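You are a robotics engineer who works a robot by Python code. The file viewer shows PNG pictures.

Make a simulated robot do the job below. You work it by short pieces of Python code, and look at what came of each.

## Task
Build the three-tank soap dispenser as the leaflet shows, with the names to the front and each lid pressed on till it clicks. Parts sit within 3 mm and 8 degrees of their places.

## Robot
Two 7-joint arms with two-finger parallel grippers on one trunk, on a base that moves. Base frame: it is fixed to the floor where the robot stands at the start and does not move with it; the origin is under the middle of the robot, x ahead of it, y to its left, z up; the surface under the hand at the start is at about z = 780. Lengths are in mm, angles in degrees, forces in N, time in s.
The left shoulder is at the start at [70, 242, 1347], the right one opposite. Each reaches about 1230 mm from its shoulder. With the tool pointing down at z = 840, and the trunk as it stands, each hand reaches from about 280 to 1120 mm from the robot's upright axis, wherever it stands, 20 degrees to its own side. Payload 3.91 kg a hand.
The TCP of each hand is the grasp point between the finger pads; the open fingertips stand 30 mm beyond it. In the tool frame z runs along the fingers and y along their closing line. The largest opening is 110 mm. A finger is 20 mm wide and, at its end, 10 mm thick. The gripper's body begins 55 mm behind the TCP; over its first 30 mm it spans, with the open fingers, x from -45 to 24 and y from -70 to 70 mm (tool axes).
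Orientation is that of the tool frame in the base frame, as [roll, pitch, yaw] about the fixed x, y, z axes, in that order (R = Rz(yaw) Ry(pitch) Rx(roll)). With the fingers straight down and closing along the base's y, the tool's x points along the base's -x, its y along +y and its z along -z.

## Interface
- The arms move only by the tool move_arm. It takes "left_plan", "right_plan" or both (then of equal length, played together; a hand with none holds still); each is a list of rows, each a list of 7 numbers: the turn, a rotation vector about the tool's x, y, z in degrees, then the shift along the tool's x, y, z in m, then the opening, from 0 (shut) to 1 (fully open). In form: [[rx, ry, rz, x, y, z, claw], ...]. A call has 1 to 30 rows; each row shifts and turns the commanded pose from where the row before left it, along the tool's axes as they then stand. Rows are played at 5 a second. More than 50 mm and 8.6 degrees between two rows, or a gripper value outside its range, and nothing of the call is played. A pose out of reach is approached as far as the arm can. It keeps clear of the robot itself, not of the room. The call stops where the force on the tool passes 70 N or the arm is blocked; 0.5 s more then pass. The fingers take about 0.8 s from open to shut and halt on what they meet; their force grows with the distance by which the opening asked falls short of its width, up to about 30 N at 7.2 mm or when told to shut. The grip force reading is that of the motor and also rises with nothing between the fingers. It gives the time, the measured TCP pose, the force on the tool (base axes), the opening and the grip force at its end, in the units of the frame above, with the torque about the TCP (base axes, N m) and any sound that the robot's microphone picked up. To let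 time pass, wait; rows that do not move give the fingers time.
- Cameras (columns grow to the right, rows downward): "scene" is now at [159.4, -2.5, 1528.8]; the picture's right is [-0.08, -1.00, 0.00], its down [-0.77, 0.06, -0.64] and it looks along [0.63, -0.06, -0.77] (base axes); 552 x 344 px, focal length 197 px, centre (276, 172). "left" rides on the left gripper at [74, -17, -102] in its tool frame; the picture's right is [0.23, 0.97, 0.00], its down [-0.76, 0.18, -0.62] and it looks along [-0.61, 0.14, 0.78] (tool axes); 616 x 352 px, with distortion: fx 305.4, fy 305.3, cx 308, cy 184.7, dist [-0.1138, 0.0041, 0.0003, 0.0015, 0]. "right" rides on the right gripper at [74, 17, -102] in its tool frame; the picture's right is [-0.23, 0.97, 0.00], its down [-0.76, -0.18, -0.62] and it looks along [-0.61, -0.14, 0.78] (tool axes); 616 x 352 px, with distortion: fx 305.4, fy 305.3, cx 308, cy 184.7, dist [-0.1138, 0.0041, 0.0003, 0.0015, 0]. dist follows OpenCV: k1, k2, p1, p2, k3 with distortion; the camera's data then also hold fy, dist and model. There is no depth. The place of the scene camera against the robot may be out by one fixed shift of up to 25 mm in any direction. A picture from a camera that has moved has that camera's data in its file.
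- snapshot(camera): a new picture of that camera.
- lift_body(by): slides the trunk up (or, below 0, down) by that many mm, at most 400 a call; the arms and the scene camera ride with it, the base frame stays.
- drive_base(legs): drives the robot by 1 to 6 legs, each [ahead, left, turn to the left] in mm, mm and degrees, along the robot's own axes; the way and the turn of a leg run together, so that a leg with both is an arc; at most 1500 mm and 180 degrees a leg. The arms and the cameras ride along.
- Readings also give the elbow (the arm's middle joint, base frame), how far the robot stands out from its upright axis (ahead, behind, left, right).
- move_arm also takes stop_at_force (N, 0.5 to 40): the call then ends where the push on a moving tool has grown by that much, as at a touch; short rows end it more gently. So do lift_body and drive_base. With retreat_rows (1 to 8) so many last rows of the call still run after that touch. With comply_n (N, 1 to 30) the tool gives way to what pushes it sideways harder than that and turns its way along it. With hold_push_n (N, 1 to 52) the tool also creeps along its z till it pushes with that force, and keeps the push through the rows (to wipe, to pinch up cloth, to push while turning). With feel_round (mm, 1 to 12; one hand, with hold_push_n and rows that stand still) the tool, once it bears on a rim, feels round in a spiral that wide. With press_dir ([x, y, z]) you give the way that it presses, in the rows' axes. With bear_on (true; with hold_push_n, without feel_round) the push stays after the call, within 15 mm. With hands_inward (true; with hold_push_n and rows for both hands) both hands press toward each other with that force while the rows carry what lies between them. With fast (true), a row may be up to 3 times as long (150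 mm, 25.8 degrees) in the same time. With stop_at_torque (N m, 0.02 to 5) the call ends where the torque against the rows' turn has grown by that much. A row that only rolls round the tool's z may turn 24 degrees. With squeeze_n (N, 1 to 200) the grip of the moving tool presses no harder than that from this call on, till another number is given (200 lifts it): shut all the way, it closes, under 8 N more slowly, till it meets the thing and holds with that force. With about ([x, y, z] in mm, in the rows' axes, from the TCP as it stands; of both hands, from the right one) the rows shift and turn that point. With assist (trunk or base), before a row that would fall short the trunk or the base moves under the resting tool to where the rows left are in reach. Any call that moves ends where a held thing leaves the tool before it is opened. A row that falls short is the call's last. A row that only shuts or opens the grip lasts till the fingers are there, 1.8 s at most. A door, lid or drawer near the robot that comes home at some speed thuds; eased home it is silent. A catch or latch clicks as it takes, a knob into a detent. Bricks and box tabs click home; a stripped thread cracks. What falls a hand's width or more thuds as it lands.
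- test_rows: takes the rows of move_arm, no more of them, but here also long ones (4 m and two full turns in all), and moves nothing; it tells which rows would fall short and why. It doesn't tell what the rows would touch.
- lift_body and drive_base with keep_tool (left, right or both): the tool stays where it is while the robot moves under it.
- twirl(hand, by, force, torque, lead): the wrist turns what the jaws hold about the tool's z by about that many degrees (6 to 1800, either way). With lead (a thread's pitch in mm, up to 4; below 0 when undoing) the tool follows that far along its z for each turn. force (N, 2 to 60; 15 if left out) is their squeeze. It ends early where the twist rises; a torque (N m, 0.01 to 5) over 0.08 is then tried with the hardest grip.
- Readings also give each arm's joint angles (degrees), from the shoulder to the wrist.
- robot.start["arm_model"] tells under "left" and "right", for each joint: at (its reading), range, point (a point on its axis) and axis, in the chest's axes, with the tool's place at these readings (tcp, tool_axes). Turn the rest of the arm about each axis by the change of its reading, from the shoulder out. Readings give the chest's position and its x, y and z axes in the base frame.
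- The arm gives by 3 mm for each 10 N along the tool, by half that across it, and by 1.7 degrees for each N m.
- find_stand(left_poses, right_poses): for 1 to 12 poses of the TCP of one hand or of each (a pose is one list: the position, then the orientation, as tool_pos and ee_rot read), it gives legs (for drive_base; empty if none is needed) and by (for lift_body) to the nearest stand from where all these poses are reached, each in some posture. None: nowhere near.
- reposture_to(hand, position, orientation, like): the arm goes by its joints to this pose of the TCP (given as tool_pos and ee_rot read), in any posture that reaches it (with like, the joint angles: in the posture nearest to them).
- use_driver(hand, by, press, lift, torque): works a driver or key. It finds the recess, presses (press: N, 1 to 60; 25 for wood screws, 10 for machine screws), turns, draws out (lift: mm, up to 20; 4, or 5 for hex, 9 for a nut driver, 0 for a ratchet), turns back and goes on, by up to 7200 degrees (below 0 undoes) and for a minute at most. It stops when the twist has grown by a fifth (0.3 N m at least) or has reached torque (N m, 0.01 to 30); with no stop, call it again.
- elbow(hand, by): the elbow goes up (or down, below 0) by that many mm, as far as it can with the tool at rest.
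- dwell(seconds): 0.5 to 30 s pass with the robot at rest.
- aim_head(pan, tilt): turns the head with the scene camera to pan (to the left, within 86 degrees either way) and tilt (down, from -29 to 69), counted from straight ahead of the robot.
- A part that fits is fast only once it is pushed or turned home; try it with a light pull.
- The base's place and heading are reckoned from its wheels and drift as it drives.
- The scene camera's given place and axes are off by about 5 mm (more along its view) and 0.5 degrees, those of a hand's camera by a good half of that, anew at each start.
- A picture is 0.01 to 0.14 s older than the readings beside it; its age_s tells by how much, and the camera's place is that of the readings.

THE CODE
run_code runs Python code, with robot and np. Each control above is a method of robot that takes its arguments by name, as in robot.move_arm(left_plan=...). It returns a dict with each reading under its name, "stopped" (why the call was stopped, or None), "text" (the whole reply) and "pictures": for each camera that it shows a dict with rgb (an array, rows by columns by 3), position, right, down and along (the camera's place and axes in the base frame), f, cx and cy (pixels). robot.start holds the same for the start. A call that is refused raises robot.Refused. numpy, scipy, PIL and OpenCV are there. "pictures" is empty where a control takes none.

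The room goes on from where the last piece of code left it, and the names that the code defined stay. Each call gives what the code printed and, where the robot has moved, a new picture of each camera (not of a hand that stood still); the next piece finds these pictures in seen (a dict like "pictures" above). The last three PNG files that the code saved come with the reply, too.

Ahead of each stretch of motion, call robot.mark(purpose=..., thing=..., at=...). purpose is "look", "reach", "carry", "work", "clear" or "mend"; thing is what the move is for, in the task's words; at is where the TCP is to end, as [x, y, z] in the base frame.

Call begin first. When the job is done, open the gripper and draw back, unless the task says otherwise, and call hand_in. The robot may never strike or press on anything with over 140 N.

Request:
begin()

```text
The code runs in /workdir/runs/start0.
time_s: 0.0
left_tool_pos: [648.2, 327.6, 1130.8]
left_ee_rot: [180.0, -0.1, 180.0]
left_ft_force: [0.9, -1.1, -0.5]
left_wrist_torque: [0.02, -0.01, 0.02]
left_gripper_width: 109.8
left_gripper_force: 0.1
left_joint angles: [48.8, 56.5, -41.7, 121.9, 76.8, -110.9, 53.5]
left_elbow: [331.3, 680.4, 1158.1]
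right_tool_pos: [881.2, -34.2, 943.5]
right_ee_rot: [-179.9, -0.1, 180.0]
right_ft_force: [0.0, 0.1, -0.5]
right_wrist_torque: [0.02, -0.02, -0.04]
right_gripper_width: 110.2
right_gripper_force: 0.0
right_joint angles: [39.2, -3.2, -18.7, 78.6, 10.3, -116.1, 21.3]
right_elbow: [437.5, -201.4, 950.1]
trunk travel left (down, up): [-792.0, 148.0]
robot x, y, heading: [2.0, -1.2, -0.1]
stands out: [945.0, 270.0, 782.0, 310.0]
chest position: [11.6, 5.1, 1346.4]
chest axes: [[1.0, 0.0, -0.0093], [0.0, 1.0, -0.0035], [0.0093, 0.0035, 1.0]]
head pan, tilt: [-4.7, 50.0]
at 0 s; pictures: scene, right, left
```

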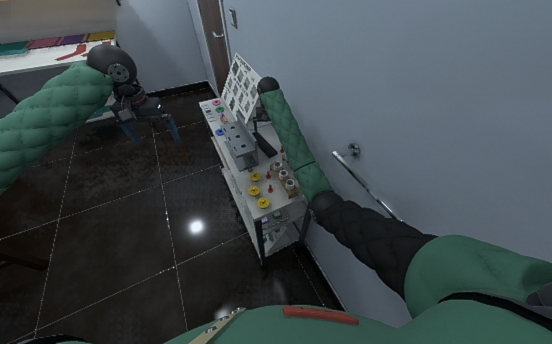

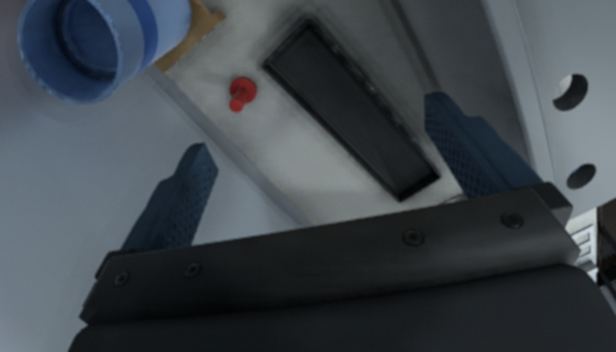

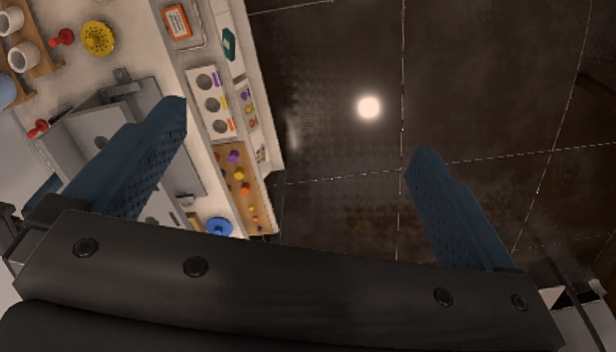

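```python
from PIL import Image
import cv2, json
s=robot.start
print(s.keys())
for k,v in s.items():
    if k not in('pictures','text'): print(k,v)
for n,p in s['pictures'].items():
    print(n,{k:v for k,v in p.items() if k!='rgb'})
def up(img,box=None,k=4,name='a.png'):
    im=Image.fromarray(img)
    if box: im=im.crop(box)
    im=im.resize((int(im.width*k),int(im.height*k)),Image.BICUBIC); im.save(name)
up(s['pictures']['scene']['rgb'],(180,40,350,260),6,'a.png')
up(s['pictures']['left']['rgb'],(0,0,320,260),4,'b.png')
```

```text
dict_keys(['stopped', 'text', 'time_s', 'left_tool_pos', 'left_ee_rot', 'left_ft_force', 'left_wrist_torque', 'left_gripper_width', 'left_gripper_force', 'left_joint angles', 'left_elbow', 'right_tool_pos', 'right_ee_rot', 'right_ft_force', 'right_wrist_torque', 'right_gripper_width', 'right_gripper_force', 'right_joint angles', 'right_elbow', 'trunk travel left (down, up)', 'robot x, y, heading', 'stands out', 'chest position', 'chest axes', 'head pan, tilt', 'pictures', 'arm_model'])
stopped None
time_s 0.0
left_tool_pos [648.2, 327.6, 1130.8]
left_ee_rot [180.0, -0.1, 180.0]
left_ft_force [0.9, -1.1, -0.5]
left_wrist_torque [0.02, -0.01, 0.02]
left_gripper_width 109.8
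left_gripper_force 0.1
left_joint angles [48.8, 56.5, -41.7, 121.9, 76.8, -110.9, 53.5]
left_elbow [331.3, 680.4, 1158.1]
right_tool_pos [881.2, -34.2, 943.5]
right_ee_rot [-179.9, -0.1, 180.0]
right_ft_force [0.0, 0.1, -0.5]
right_wrist_torque [0.02, -0.02, -0.04]
right_gripper_width 110.2
right_gripper_force 0.0
right_joint angles [39.2, -3.2, -18.7, 78.6, 10.3, -116.1, 21.3]
right_elbow [437.5, -201.4, 950.1]
trunk travel left (down, up) [-792.0, 148.0]
robot x, y, heading [2.0, -1.2, -0.1]
stands out [945.0, 270.0, 782.0, 310.0]
chest position [11.6, 5.1, 1346.4]
chest axes [[1.0, 0.0, -0.0093], [0.0, 1.0, -0.0035], [0.0093, 0.0035, 1.0]]
head pan, tilt [-4.7, 50.0]
arm_model {'left': {'at': [48.78, 56.47, -41.71, 121.88, 76.76, -110.86, 53.51], 'range': [[-66.0, 170.0], [-23.0, 147.0], [-147.0, 147.0], [2.0, 144.0], [-164.0, 164.0], [-115.0, 115.0], [-172.0, 172.0]], 'point': [[57.4, 151.2, 1.8], [57.4, 237.8, 2.1], [125.4, 373.2, -55.8], [317.6, 675.6, -183.5], [436.3, 574.3, -133.1], [622.8, 318.5, -10.5], [623.7, 318.8, -65.4]], 'axis': [[0.0, -1.0, -0.0035], [0.6519, -0.0026, 0.7583], [-0.4189, -0.8348, 0.3572], [0.0381, -0.4092, -0.9116], [-0.5492, 0.7536, -0.3612], [-0.8039, -0.5945, -0.018], [-0.0177, -0.0062, 0.9998]], 'slides': [False, False, False, False, False, False, False], 'tcp': [626.1, 319.7, -200.4], 'tool_axes': [[-0.9998, 0.0003, -0.0177], [0.0001, 1.0, 0.0062], [0.0177, 0.0062, -0.9998]]}, 'right': {'at': [39.17, -3.24, -18.67, 78.64, 10.3, -116.11, 21.26], 'range': [[-66.0, 170.0], [-23.0, 147.0], [-147.0, 147.0], [2.0, 144.0], [-164.0, 164.0], [-115.0, 115.0], [-172.0, 172.0]], 'point': [[57.4, -160.6, 0.7], [57.4, -247.2, 0.4], [160.9, -237.6, -124.1], [429.0, -203.4, -391.8], [579.4, -152.0, -351.3], [860.7, -42.4, -196.2], [861.7, -42.0, -251.2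]], 'axis': [[0.0, -1.0, -0.0035], [-0.7693, 0.0022, -0.6389], [0.6378, 0.0592, -0.7679], [0.2805, -0.9464, 0.1601], [0.8289, 0.323, 0.4568], [0.3626, -0.932, 0.001], [0.0178, 0.0058, -0.9998]], 'slides': [False, False, False, False, False, False, False], 'tcp': [864.1, -41.2, -386.2], 'tool_axes': [[-0.9998, 0.0001, -0.0178], [0.0, 1.0, 0.0058], [0.0178, 0.0058, -0.9998]]}}
scene {'position': array([ 159.4,   -2.5, 1528.8]), 'right': array([-0.0826, -0.9966,  0.0043]), 'down': array([-0.769 ,  0.0611, -0.6363]), 'along': array([ 0.6338, -0.0559, -0.7714]), 'f': 197.1, 'cx': 276.0, 'cy': 172.0, 'age_s': 0.037}
right {'position': array([ 808.2,  -16.4, 1044.6]), 'right': array([2.276e-01, 9.737e-01, 4.000e-04]), 'down': array([ 0.7623, -0.1784,  0.6222]), 'along': array([ 0.606 , -0.1414, -0.7828]), 'f': 305.4, 'cx': 308.0, 'cy': 184.7, 'fy': 305.3, 'dist': array([-0.1138,  0.0041,  0.0003,  0.0015,  0.    ]), 'model': 'radial', 'age_s': 0.042}
left {'position': array([ 574.5,  310.3, 1231.3]), 'right': array([-2.266e-01,  9.740e-01,  5.000e-04]), 'down': array([0.7631, 0.1773, 0.6214]), 'along': array([ 0.6052,  0.1412, -0.7834]), 'f': 305.4, 'cx': 308.0, 'cy': 184.7, 'fy': 305.3, 'dist': array([-0.1138,  0.0041,  0.0003,  0.0015,  0.    ]), 'model': 'radial', 'age_s': 0.037}
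at 0 s; pictures: a.png, b.png
```

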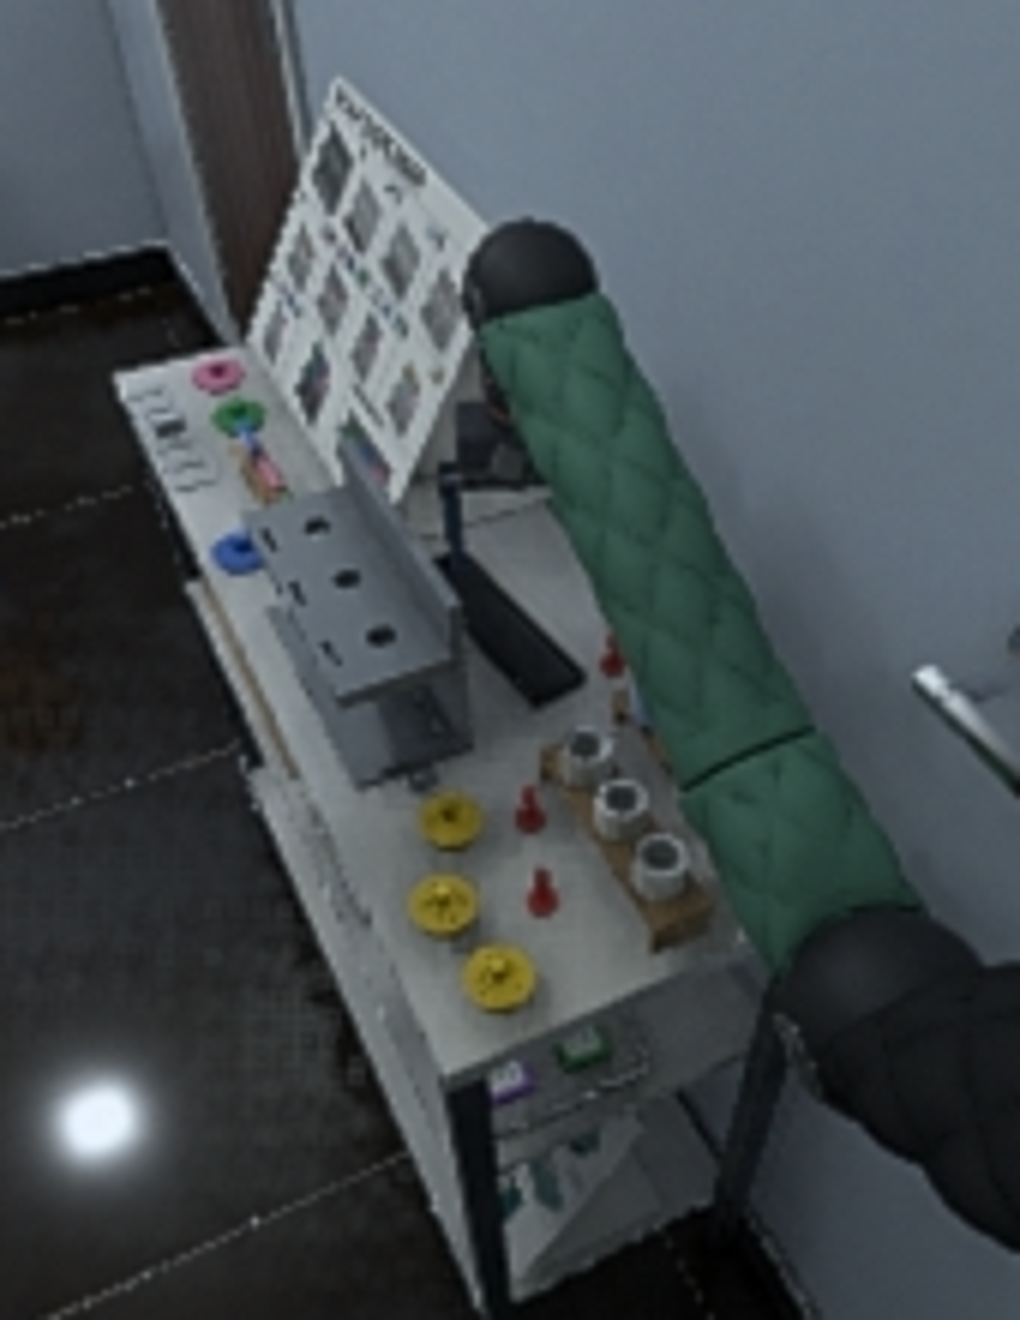

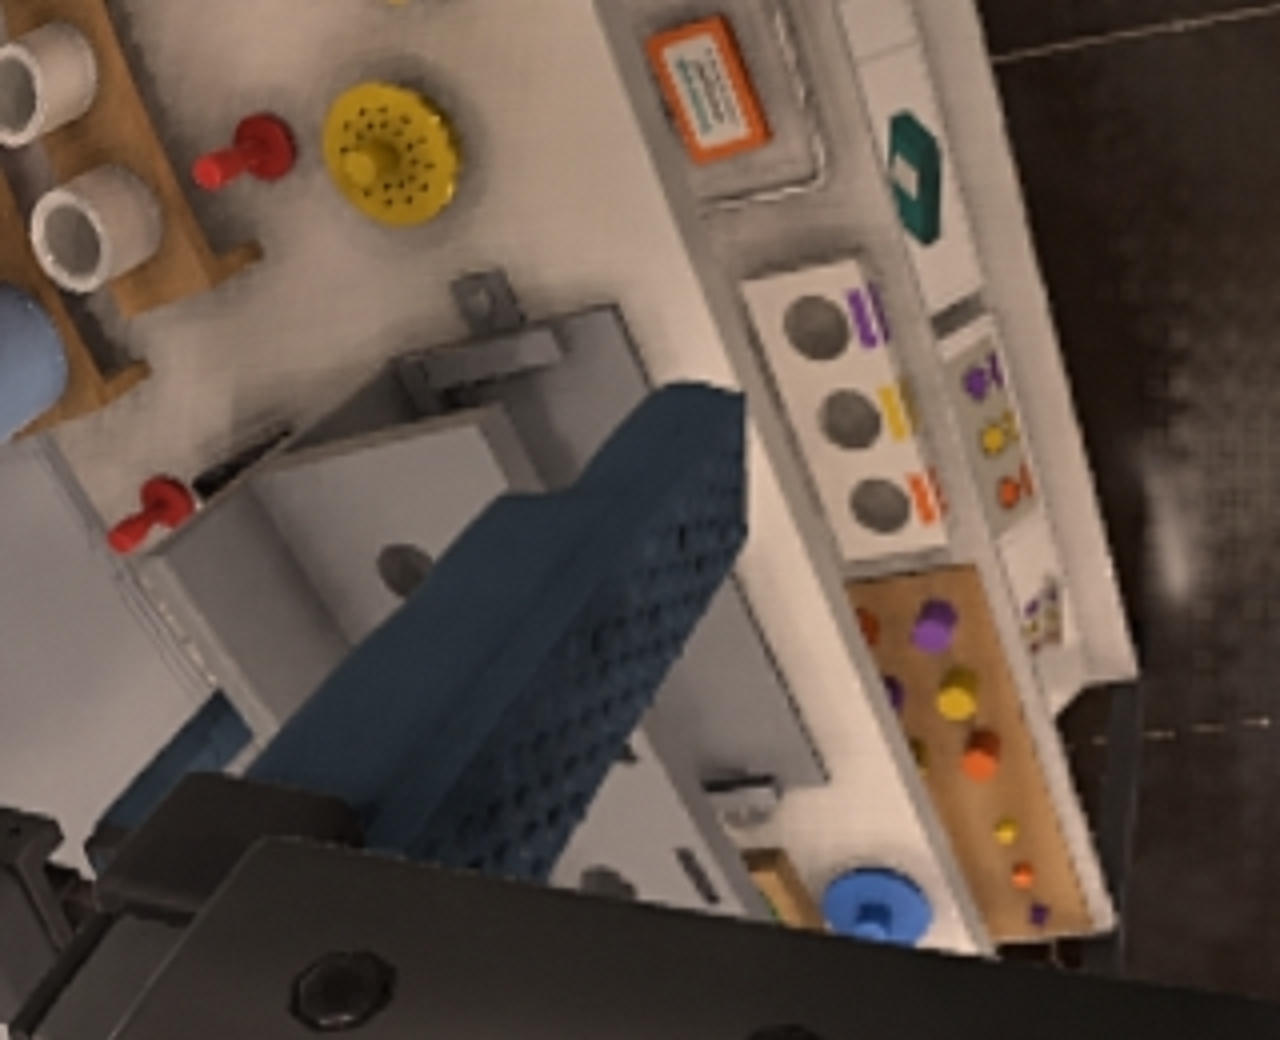

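```python
from scipy.spatial.transform import Rotation as Rot
np.set_printoptions(precision=1,suppress=True)
def ray(p,u,v):
    if 'dist' in p and p.get('dist') is not None:
        K=np.array([[p['f'],0,p['cx']],[0,p.get('fy',p['f']),p['cy']],[0,0,1.]])
        xy=cv2.undistortPointsIter(np.array([[[u,v]]],float),K,np.array(p['dist'],float),None,None,(cv2.TERM_CRITERIA_COUNT|cv2.TERM_CRITERIA_EPS,50,1e-9))[0,0]
    else: xy=[(u-p['cx'])/p['f'],(v-p['cy'])/p['f']]
    d=np.array(p['along'])+xy[0]*np.array(p['right'])+xy[1]*np.array(p['down'])
    return np.array(p['position'],float),d/np.linalg.norm(d)
def onz(p,u,v,z):
    o,d=ray(p,u,v); return o+d*(z-o[2])/d[2]
def proj(p,X):
    X=np.atleast_2d(np.array(X,float))-p['position']
    x=X@p['right'];y=X@p['down'];z=X@p['along']
    x=x/z;y=y/z
    if p.get('dist') is not None:
        k1,k2,p1,p2,k3=p['dist'];r2=x*x+y*y
        c=1+k1*r2+k2*r2*r2+k3*r2**3
        x,y=x*c+2*p1*x*y+p2*(r2+2*x*x),y*c+p1*(r2+2*y*y)+2*p2*x*y
    return np.c_[p['cx']+p['f']*x,p['cy']+p.get('fy',p['f'])*y]
def tri(obs):
    A=np.zeros((3,3));b=np.zeros(3)
    rs=[ray(*o) for o in obs]
    for o,d in rs:
        M=np.eye(3)-np.outer(d,d);A+=M;b+=M@o
    X=np.linalg.solve(A,b)
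    return X,[round(float(np.linalg.norm(np.cross(X-o,d))),1) for o,d in rs]
P=s['pictures'];sc=P['scene']
def z6(u,v): return 180+u/6,40+v/6
for n,(u,v) in dict(nearfront=(445,1080),farfront=(115,375),nearback=(780,960),yel1=(500,980),yel2=(443,908),yel3=(450,822),blue=(240,555),green=(238,417),pink=(218,378),baseN=(360,785),baseF=(268,608),leafL=(245,345),leafR=(395,500)).items():
    print(n,onz(sc,*z6(u,v),780))
print(tri([(sc,*z6(450,822)),(P['left'],390/4,155/4)]))
print(tri([(sc,*z6(240,555)),(P['left'],876/4,910/4)]))
print(tri([(sc,*z6(530,820)),(P['left'],265/4,148/4)]))
print(tri([(sc,*z6(612,665)),(P['left'],168/4,503/4),(P['right'],243,90)]))
for u,v in [(263,262),(300,245),(330,300),(210,85),(130,105),(60,100),(0,110),(100,130),(178,140),(45,265),(0,255),(230,95)]:
    print((u,v),onz(sc,u,v,0))
up(sc['rgb'],None,3,'a.png')
```

```text
nearfront [527.5  53.5 780. ]
farfront [1438.3  422.   780. ]
nearback [ 603.2 -193.1  780. ]
yel1 [602.8  12.8 780. ]
yel2 [668.9  53.3 780. ]
yel3 [751.5  46.8 780. ]
blue [1101.2  247.1  780. ]
green [1341.6  272.4  780. ]
pink [1423.  303.  780.]
baseN [796.2 120.1 780. ]
baseF [1021.   213.4  780. ]
leafL [1492.9  278.9  780. ]
leafR [1177.8   96.8  780. ]
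(array([717.8,  46.3, 816.3]), [4.4, 4.4])
(array([1051.8,  235.7,  812.8]), [5.1, 5.1])
(array([726.8, -15. , 800.7]), [4.7, 4.7])
(array([887.6, -93.1, 803.3]), [7.6, 4.5, 3.7])
(263, 262) [574.1  51.8   0. ]
(300, 245) [ 674.2 -237.3    0. ]
(330, 300) [ 303.8 -376.2    0. ]
(210, 85) [3269.6  777.     0. ]
(130, 105) [2778.4 1809.1   -0. ]
(60, 100) [2986.1 2848.7    0. ]
(0, 110) [2784.9 3494.4    0. ]
(100, 130) [2242.1 1959.7    0. ]
(178, 140) [1983.6  977.6    0. ]
(45, 265) [ 681.6 1617.6    0. ]
(0, 255) [ 781.9 1994.3    0. ]
(230, 95) [2942.2  443.5    0. ]
at 0 s; pictures: a.png
```

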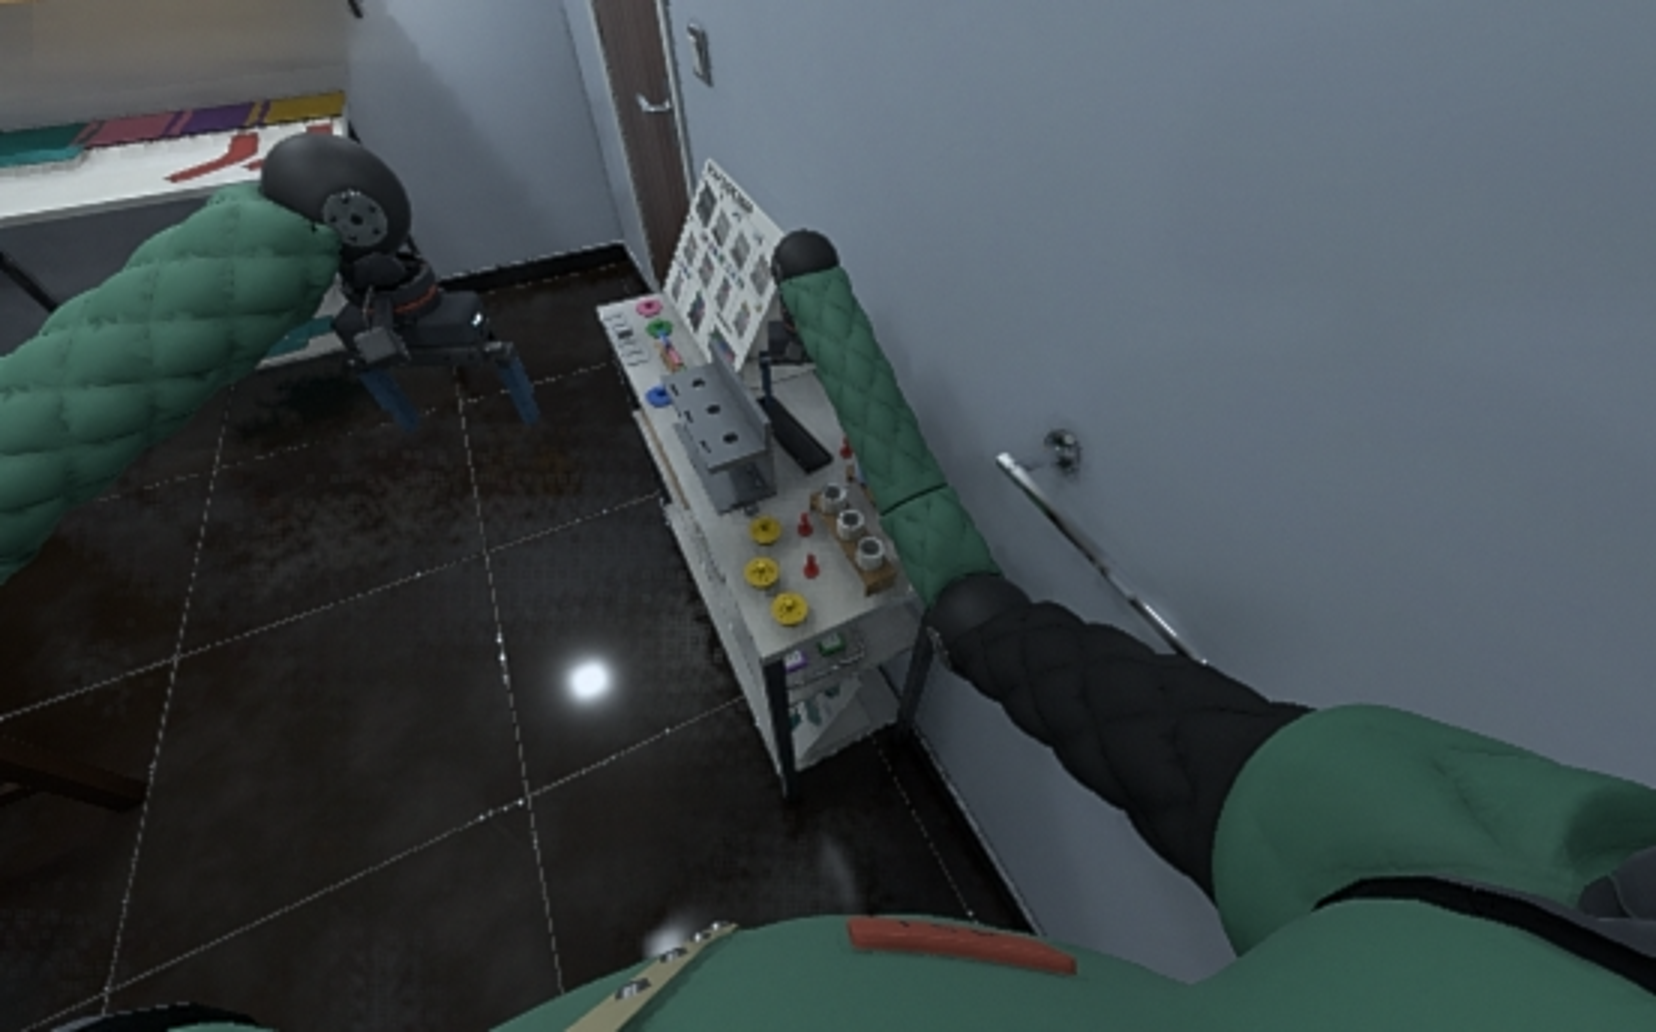

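```python
a=np.radians(22);U=np.array([np.cos(a),np.sin(a),0]);W=np.array([-np.sin(a),np.cos(a),0]);O=np.array([527,53,0.])
def uw(X): X=np.array(X,float)-O; return np.array([X@U,X@W,X[2]])
def onw(p,u,v,w):
    o,d=ray(p,u,v); t=(w-(o-O)@W)/(d@W); return o+d*t
print('wall base',uw(onz(sc,910/3,735/3,0)),uw(onz(sc,1030/3,925/3,0)),uw(onz(sc,625/3,258/3,0)))
for w in(-320,):
    print('mount',onw(sc,1063/3,448/3,w), 'rail',onw(sc,1003/3,460/3,w+60),onw(sc,1205/3,662/3,w+60))
print('leaf top',[ (w,uw(onw(sc,710/3,160/3,w))) for w in(-200,-250,-300)])
print('white table',onz(sc,345/3,120/3,780),onz(sc,0,225/3,780),onz(sc,250/3,190/3,780))
print('elbow',uw(s['right_elbow']),'hand',uw(s['right_tool_pos']))
R0=np.diag([-1.,1,-1])
def Rz(d): return Rot.from_euler('z',d,degrees=True).as_matrix()
def Ry(d): return Rot.from_euler('y',d,degrees=True).as_matrix()
def Rx(d): return Rot.from_euler('x',d,degrees=True).as_matrix()
last=dict(s)
def upd(r):
    for k,v in r.items():
        if k not in('pictures',): last[k]=v
    return r
def pose(h):
    return np.array(last[h+'_tool_pos'],float),Rot.from_euler('xyz',last[h+'_ee_rot'],degrees=True).as_matrix()
def eul(R): return Rot.from_matrix(R).as_euler('xyz',degrees=True)
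def rows_from(p,R,seq):
    rows=[]
    for q,Q,c in seq:
        rv=Rot.from_matrix(R.T@Q).as_rotvec(degrees=True); t=R.T@(q-p)/1000
        rows.append([*map(float,rv),*map(float,t),float(np.clip(c,0,1))]); p,R=q,Q
    return rows
claw={'left':1.0,'right':1.0}
def path(h,wps,step=42,astep=7.5,n=None,blend=25,start=None):
    # wps: list of (pos,R,claw); smooth, eased path through the waypoints, corners rounded
    p,R=start if start is not None else pose(h)
    pts=[(p,R,claw[h])]+[(np.array(q,float),Q,c) for q,Q,c in wps]
    D=[];Rs=[];Cs=[];L=[]
    for (p0,A,c0),(p1,B,c1) in zip(pts[:-1],pts[1:]):
        rv=Rot.from_matrix(A.T@B).as_rotvec()
        l=max(np.linalg.norm(p1-p0),np.degrees(np.linalg.norm(rv))*step/astep,1.0)
        m=max(2,int(l))
        for i in range(m):
            f=i/m;D.append(p0+(p1-p0)*f);Rs.append(A@Rot.from_rotvec(rv*f).as_matrix());Cs.append(c0+(c1-c0)*f)
    D.append(pts[-1][0]);Rs.append(pts[-1][1]);Cs.append(pts[-1][2])
    D=np.array(D);N=len(D)
    if blend and len(wps)>1:
        S=D.copy()
        for i in range(N):
            k=min(blend,i,N-1-i); S[i]=D[i-k:i+k+1].mean(0)
        D=S
    def prof(n):
        v=np.ones(n)
        if n>=3: v[0]=.55;v[-1]=.4
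        if n>=6: v[0]=.4;v[1]=.8;v[-2]=.65;v[-1]=.28
        return v
    if n is None:
        n=1
        while (N-1)/prof(n).sum()>step: n+=1
    v=prof(n);f=np.cumsum(v)/v.sum()*(N-1)
    seq=[]
    for x in f:
        i=min(int(x),N-2);t=x-i
        seq.append((D[i]*(1-t)+D[i+1]*t,Rs[i+1] if t>.5 else Rs[i],Cs[i]*(1-t)+Cs[i+1]*t))
    return rows_from(p,R,seq)
def rep(r,hs=('left','right')):
    print('t',r.get('time_s'),'stopped:',r.get('stopped'))
    for h in hs:
        if h+'_tool_pos' in r: print(h,r[h+'_tool_pos'],r[h+'_ee_rot'],'F',r[h+'_ft_force'],'T',r[h+'_wrist_torque'],'w',r[h+'_gripper_width'],'g',r[h+'_gripper_force'],'q',r[h+'_joint angles'])
    for l in r['text'].split('\n'):
        if not l.startswith(('left_','right_','time_s','trunk travel','stands out','chest','head pan','robot x')): print('  |',l)
rr=path('right',[([860,-30,1080],R0,1),([600,-90,1130],R0,1)])
print(len(rr)); print(robot.test_rows(right_plan=rr)['text'])
```

```text
wall base [  16.2 -347.3    0. ] [-442.9 -363.4    0. ] [2794.2 -324.5    0. ]
mount [ 569.  -275.2 1115. ] rail [ 562.3 -213.1 1109.5] [ 334.5 -305.2 1114.4]
leaf top [(-200, array([ 601.6, -200. , 1179.1])), (-250, array([ 769.8, -250. , 1118. ])), (-300, array([ 938.1, -300. , 1057. ]))]
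white table [2770.7 1537.4  780. ] [1978.5 2109.6  780. ] [2166.3 1556.8  780. ]
elbow [-178.3 -202.3  950.1] hand [ 295.7 -213.5  943.5]
12
every row is in reach
at 0 s; pictures: scene
```

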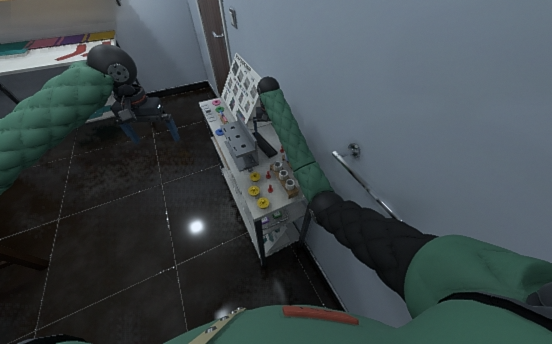

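```python
for nm,a_,b_ in [('back top near',(457,602),(150,553)),('base front near',(360,787),(614,308)),('base front far',(268,608),(830,778)),('hole near',(381,636),(405,568)),('hole far',(317,526),(607,888)),('white3',(589,745),(72,240)),('white2',(622,797),(12,95))]:
    X,e=tri([(sc,*z6(*a_)),(P['left'],b_[0]/4,b_[1]/4)]);print(nm,X,uw(X),e)
```

```text
back top near [806.   29.  951.4] [ 249.7 -126.7  951.4] [9.2, 9.2]
base front near [767.2 118.7 803.1] [247.3 -29.1 803.1] [6.3, 6.3]
base front far [979.7 206.9 805. ] [477.4 -26.9 805. ] [8.6, 8.6]
hole near [822.8  89.  910.1] [287.7 -77.4 910.1] [7.0, 7.0]
hole far [963.7 144.  906.5] [439.  -79.2 906.5] [7.0, 7.0]
white3 [748.9 -62.3 856.6] [ 162.6 -190.   856.6] [6.6, 6.6]
white2 [695.6 -81.5 858.3] [ 106.  -187.9  858.3] [6.1, 6.1]
at 0 s; pictures: none, as the robot has not moved
```

```python
robot.mark(purpose='look',thing='free floor in front of the cart',at=[881,-34,1018])
r=upd(robot.lift_body(by=75));rep(r)
r=upd(robot.aim_head(pan=50,tilt=42));print(r['head pan, tilt'])
```

```text
t 1.5 stopped: None
left [646.6, 326.7, 1205.2] [-179.9, -0.1, 180.0] F [-0.5, 1.1, 0.0] T [0.02, -0.02, 0.01] w 109.8 g 0.0 q [48.9, 56.5, -41.8, 121.9, 76.9, -110.8, 53.6]
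right [882.3, -33.8, 1016.7] [-179.9, -0.1, 180.0] F [-0.6, 0.5, 1.1] T [0.0, 0.01, 0.0] w 110.2 g 0.1 q [39.1, -3.2, -18.8, 78.7, 10.3, -116.2, 21.3]
[49.9, 42.0]
at 3 s; pictures: scene, right, left
```

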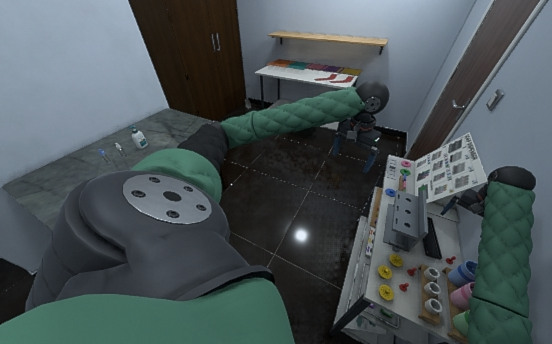

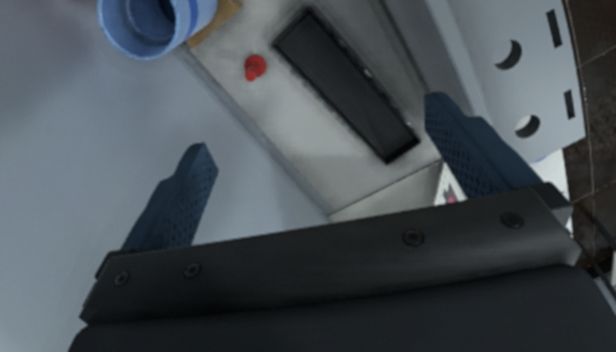

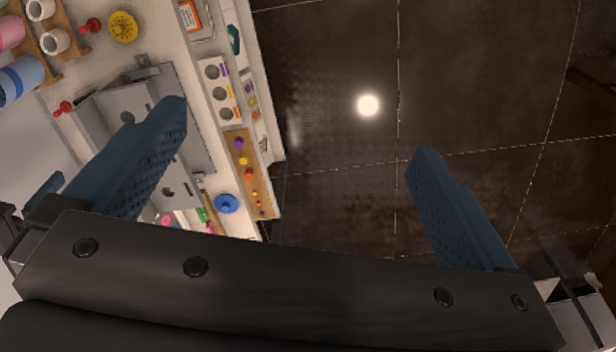

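```python
S1=dict(seen);sc1=seen['scene']
up(sc1['rgb'],None,3,'a.png');up(sc1['rgb'],(340,120,520,344),6,'b.png')
for u,v in [(168,108),(210,122),(2,187),(50,228)]:
    for z in(720,780,850): print((u,v),onz(sc1,u,v,z),uw(onz(sc1,u,v,z)))
print(uw([681,1617,0]))
```

```text
(168, 108) [ 535.8 2329.3  720. ] [ 860.9 2107.3  720. ]
(168, 108) [ 508.8 2179.3  780. ] [ 779.7 1978.2  780. ]
(168, 108) [ 477.4 2004.2  850. ] [ 684.9 1827.7  850. ]
(210, 122) [ 734.3 1763.9  720. ] [ 833.1 1508.7  720. ]
(210, 122) [ 694.1 1651.7  780. ] [ 753.8 1419.7  780. ]
(210, 122) [ 647.1 1520.7  850. ] [ 661.2 1315.9  850. ]
(2, 187) [-640.  1844.2  720. ] [-411. 2098.  720.]
(2, 187) [-588.3 1726.6  780. ] [-407.1 1969.5  780. ]
(2, 187) [-528.  1589.4  850. ] [-402.6 1819.7  850. ]
(50, 228) [-407.3 1266.4  720. ] [-411.7 1475.1  720. ]
(50, 228) [-371.2 1187.5  780. ] [-407.8 1388.3  780. ]
(50, 228) [-329.  1095.4  850. ] [-403.2 1287.1  850. ]
[ 728.7 1392.4    0. ]
at 3 s; pictures: a.png, b.png
```

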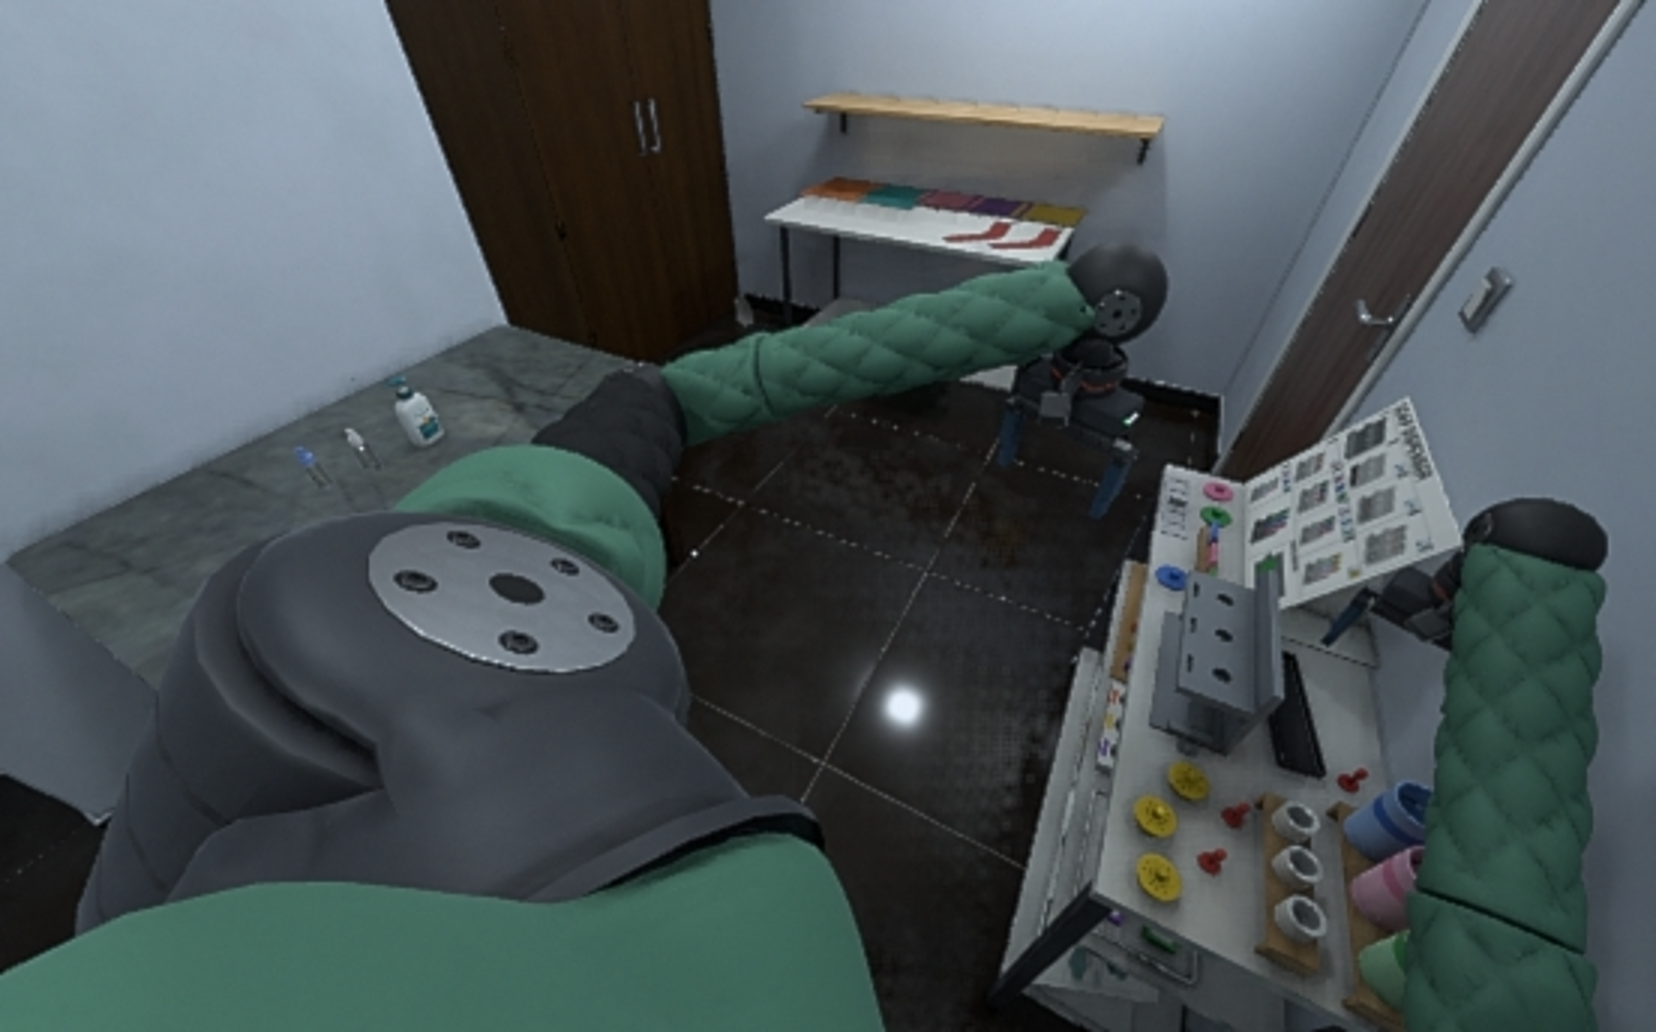

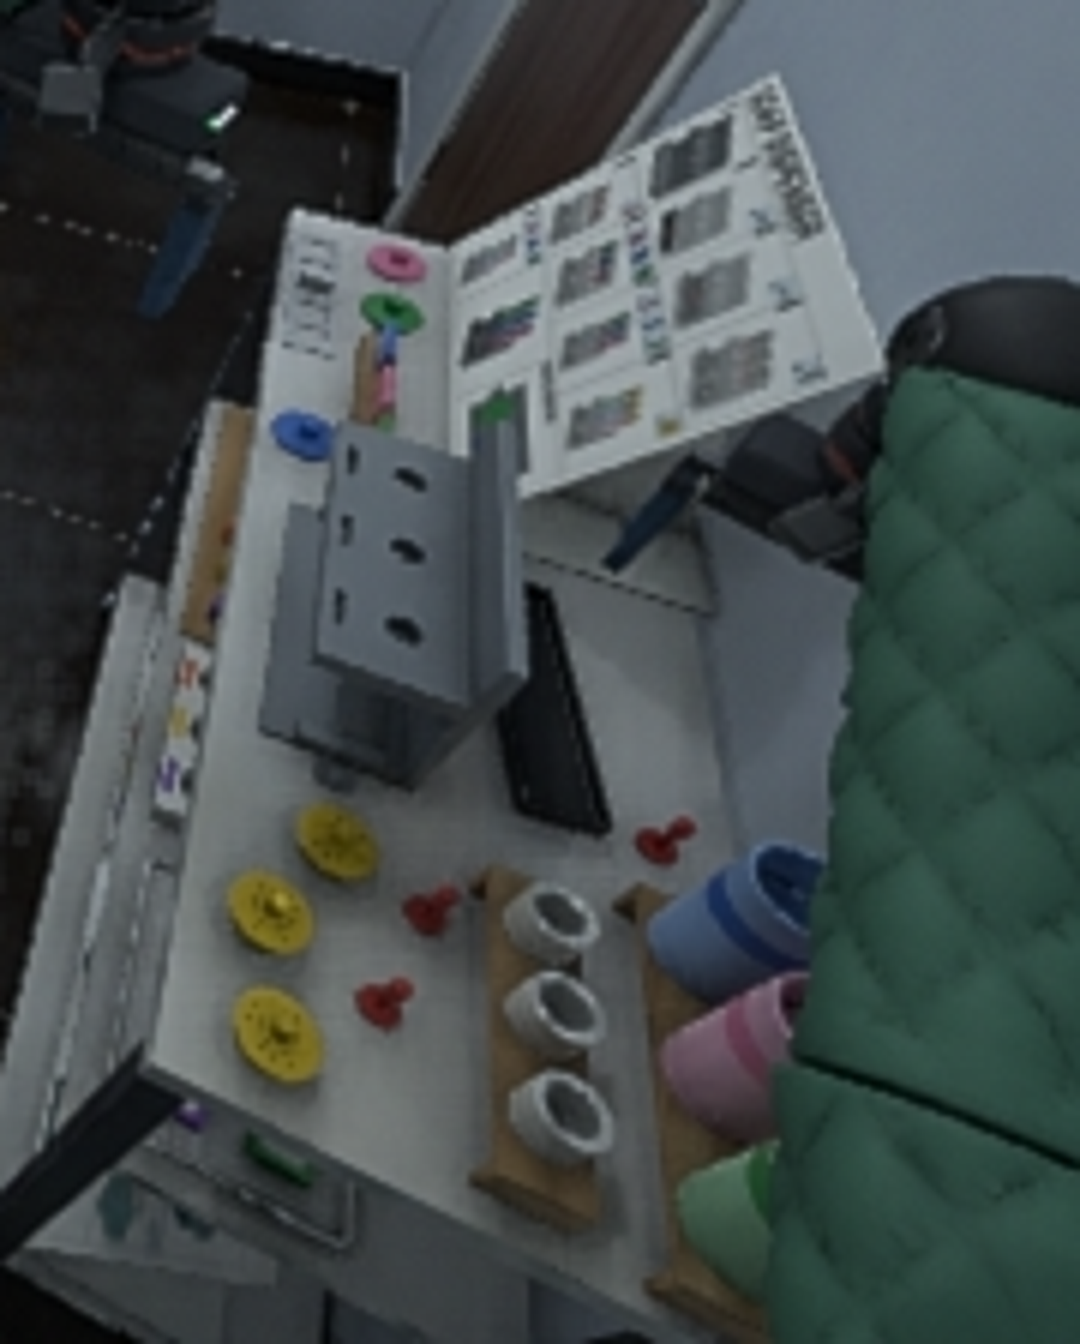

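```python
def xy(u,w,z=0): return O+U*u+W*w+np.array([0,0,z])
tgt=xy(430,500);mid=xy(-60,540)
robot.mark(purpose='reach',thing='front of the cart with the dispenser parts',at=list(mid+np.array([882,-34,1017])))
r=upd(robot.drive_base(legs=[[float(mid[0]-2),float(mid[1]+1),0]]));rep(r);print(r['robot x, y, heading'])
bx,by,bh=r['robot x, y, heading'];B=np.array([bx,by,0]);Rb=Rz(bh)
wl=[(B+Rb@[545,320,1075],Rb@Ry(-30)@R0,1)]
wr=[(B+Rb@[590,-230,1080],Rb@R0,1)]
print(wl[0][1][:,2])
n=max(len(path('left',wl)),len(path('right',wr)))
rl=path('left',wl,n=n);rr=path('right',wr,n=n)
print(n,robot.test_rows(left_plan=rl,right_plan=rr)['text'])
```

```text
t 7.4 stopped: None
left [926.2, 861.7, 1205.9] [180.0, -0.1, 179.5] F [0.6, -0.8, 0.0] T [-0.02, 0.07, 0.03] w 109.8 g 0.1 q [48.9, 56.5, -41.8, 122.0, 77.0, -110.9, 53.7]
right [1154.9, 497.4, 1018.8] [-180.0, -0.1, 179.5] F [0.4, 0.0, -0.6] T [0.06, 0.02, 0.0] w 110.2 g 0.1 q [39.1, -3.1, -18.7, 78.9, 10.4, -116.3, 21.3]
[274.3, 539.3, -0.6]
[ 0.5 -0.  -0.9]
11 every row is in reach
at 7 s; pictures: scene, right, left
```

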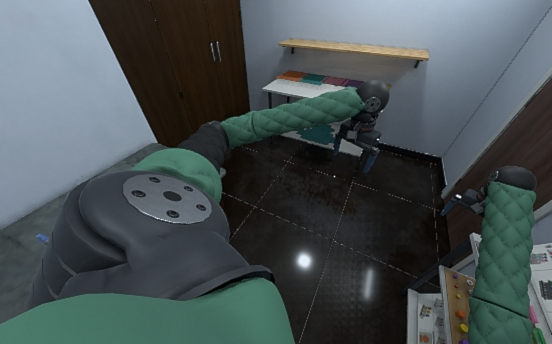

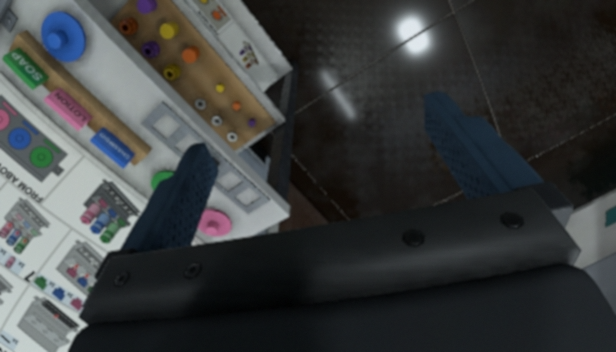

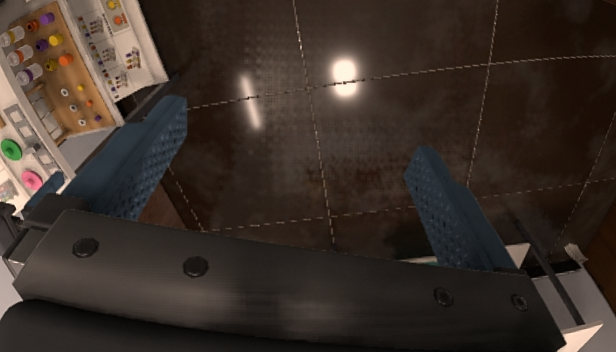

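```python
S2=dict(seen)
robot.mark(purpose='look',thing='leaflet and parts on the cart',at=list(tgt+Rz(-68)@[545,320,1075]))
r=upd(robot.move_arm(left_plan=rl,right_plan=rr));rep(r);print(wl[0][0],wr[0][0],eul(wl[0][1]),r['right_elbow'],r['left_elbow'],r['stands out'])
```

```text
t 10.7 stopped: None
left [820.1, 852.3, 1076.3] [179.8, 30.1, 179.4] F [0.1, 0.0, 0.7] T [-0.02, -0.01, 0.02] w 109.8 g 0.1 q [26.1, 71.3, -47.8, 141.4, 36.3, -77.4, 65.4]
right [861.2, 302.7, 1082.1] [-180.0, -0.1, 179.5] F [-1.0, -0.8, 0.4] T [0.01, 0.0, -0.02] w 110.2 g 0.1 q [46.2, 53.6, -57.0, 127.1, 67.4, -100.7, 63.8]
  | left joints allow a turn about the tool's z of: [250.0, -190.0]
  | right joints allow a turn about the tool's z of: [110.0, -240.0]
[ 822.6  853.6 1075. ] [ 861.9  303.1 1080. ] [-180.    30.   179.4] [602.7, -122.9, 1198.3] [462.2, 1284.7, 1251.3] [648.0, 270.0, 836.0, 751.0]
at 11 s; pictures: scene, right, left
```

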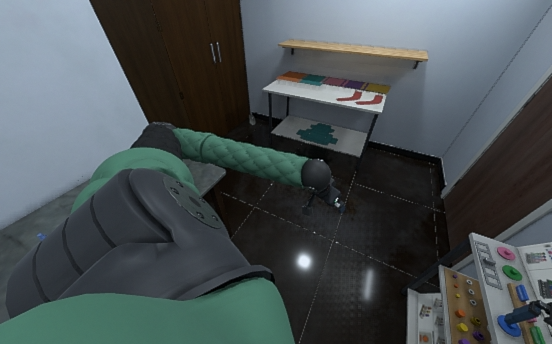

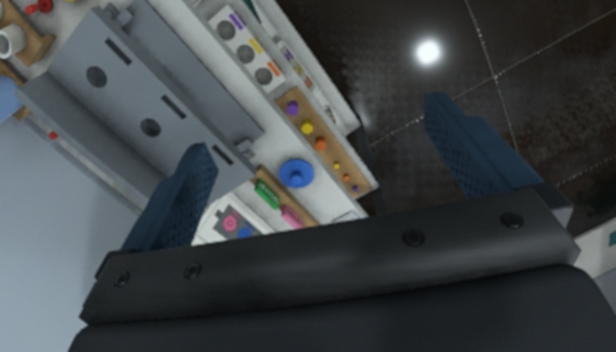

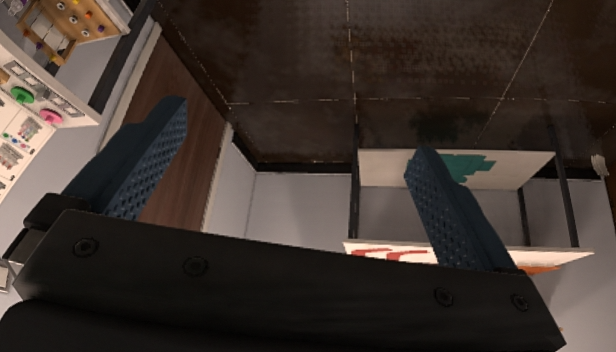

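```python
S3=dict(seen)
bx,by,bh=last['robot x, y, heading'];th=-68-bh
d=Rz(-bh)@(tgt-[bx,by,0]);t2=np.radians(th/2);v=Rz(-th/2)@d/(np.sin(t2)/t2)
print(v,th)
r=upd(robot.drive_base(legs=[[float(v[0]),float(v[1]),float(th)]]));rep(r);print(r['robot x, y, heading'],tgt)
r=upd(robot.aim_head(pan=0,tilt=48))
```

```text
[323.7 398.8   0. ] -67.4
t 14.2 stopped: None
left [1244.2, 315.0, 1077.4] [180.0, 30.0, 113.6] F [-0.3, 0.8, -0.9] T [0.03, 0.0, -0.02] w 109.8 g 0.1 q [26.1, 71.3, -47.8, 141.5, 36.5, -77.5, 65.5]
right [758.2, 51.1, 1082.0] [-179.8, -0.1, 113.7] F [-0.2, 0.8, -0.3] T [-0.02, -0.02, 0.03] w 110.2 g 0.0 q [46.1, 53.8, -56.9, 127.2, 67.5, -100.8, 63.9]
  | cut short: leg 1
[733.8, 682.5, -66.5] [738.4 677.7   0. ]
at 16 s; pictures: scene, right, left
```

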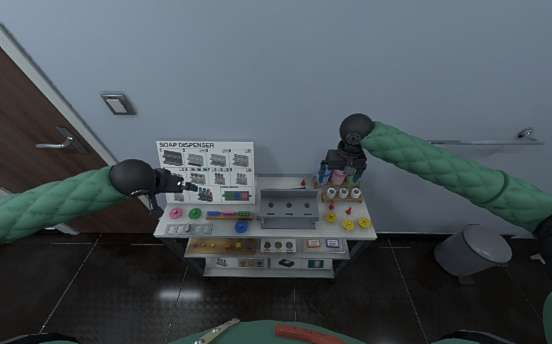

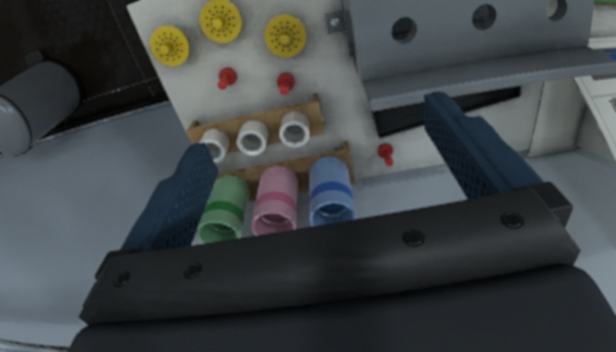

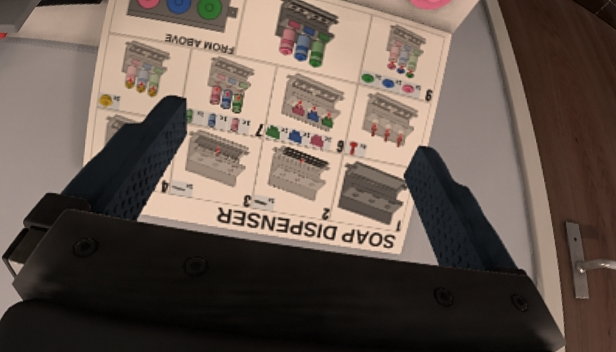

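```python
def snap(c,n=6):
    ps=[robot.snapshot(camera=c)['pictures'][c] for i in range(n)]
    p=dict(ps[-1]);p['rgb']=np.clip(np.mean([q['rgb'].astype(float) for q in ps],0)+.5,0,255).astype(np.uint8);return p
S4={c:snap(c) for c in('scene','left','right')}
def upr(p,box,k,name,rot=True,gain=True):
    im=Image.fromarray(p['rgb']).crop(box);im=im.resize((int(im.width*k),int(im.height*k)),Image.LANCZOS)
    if rot: im=im.rotate(180)
    if gain:
        A=np.array(im).astype(float);A=A*250/np.percentile(A.reshape(-1,3),99,axis=0);im=Image.fromarray(np.clip(A,0,255).astype(np.uint8))
    im.save(name)
upr(S4['left'],(70,0,470,260),4,'a.png')
upr(S4['scene'],(140,130,390,290),6,'b.png',rot=False)
upr(S4['right'],(110,0,616,250),3,'c.png')
print(robot.snapshot(camera='scene')['text'])
```

```text
taken
at 16 s; pictures: a.png, b.png, c.png
```

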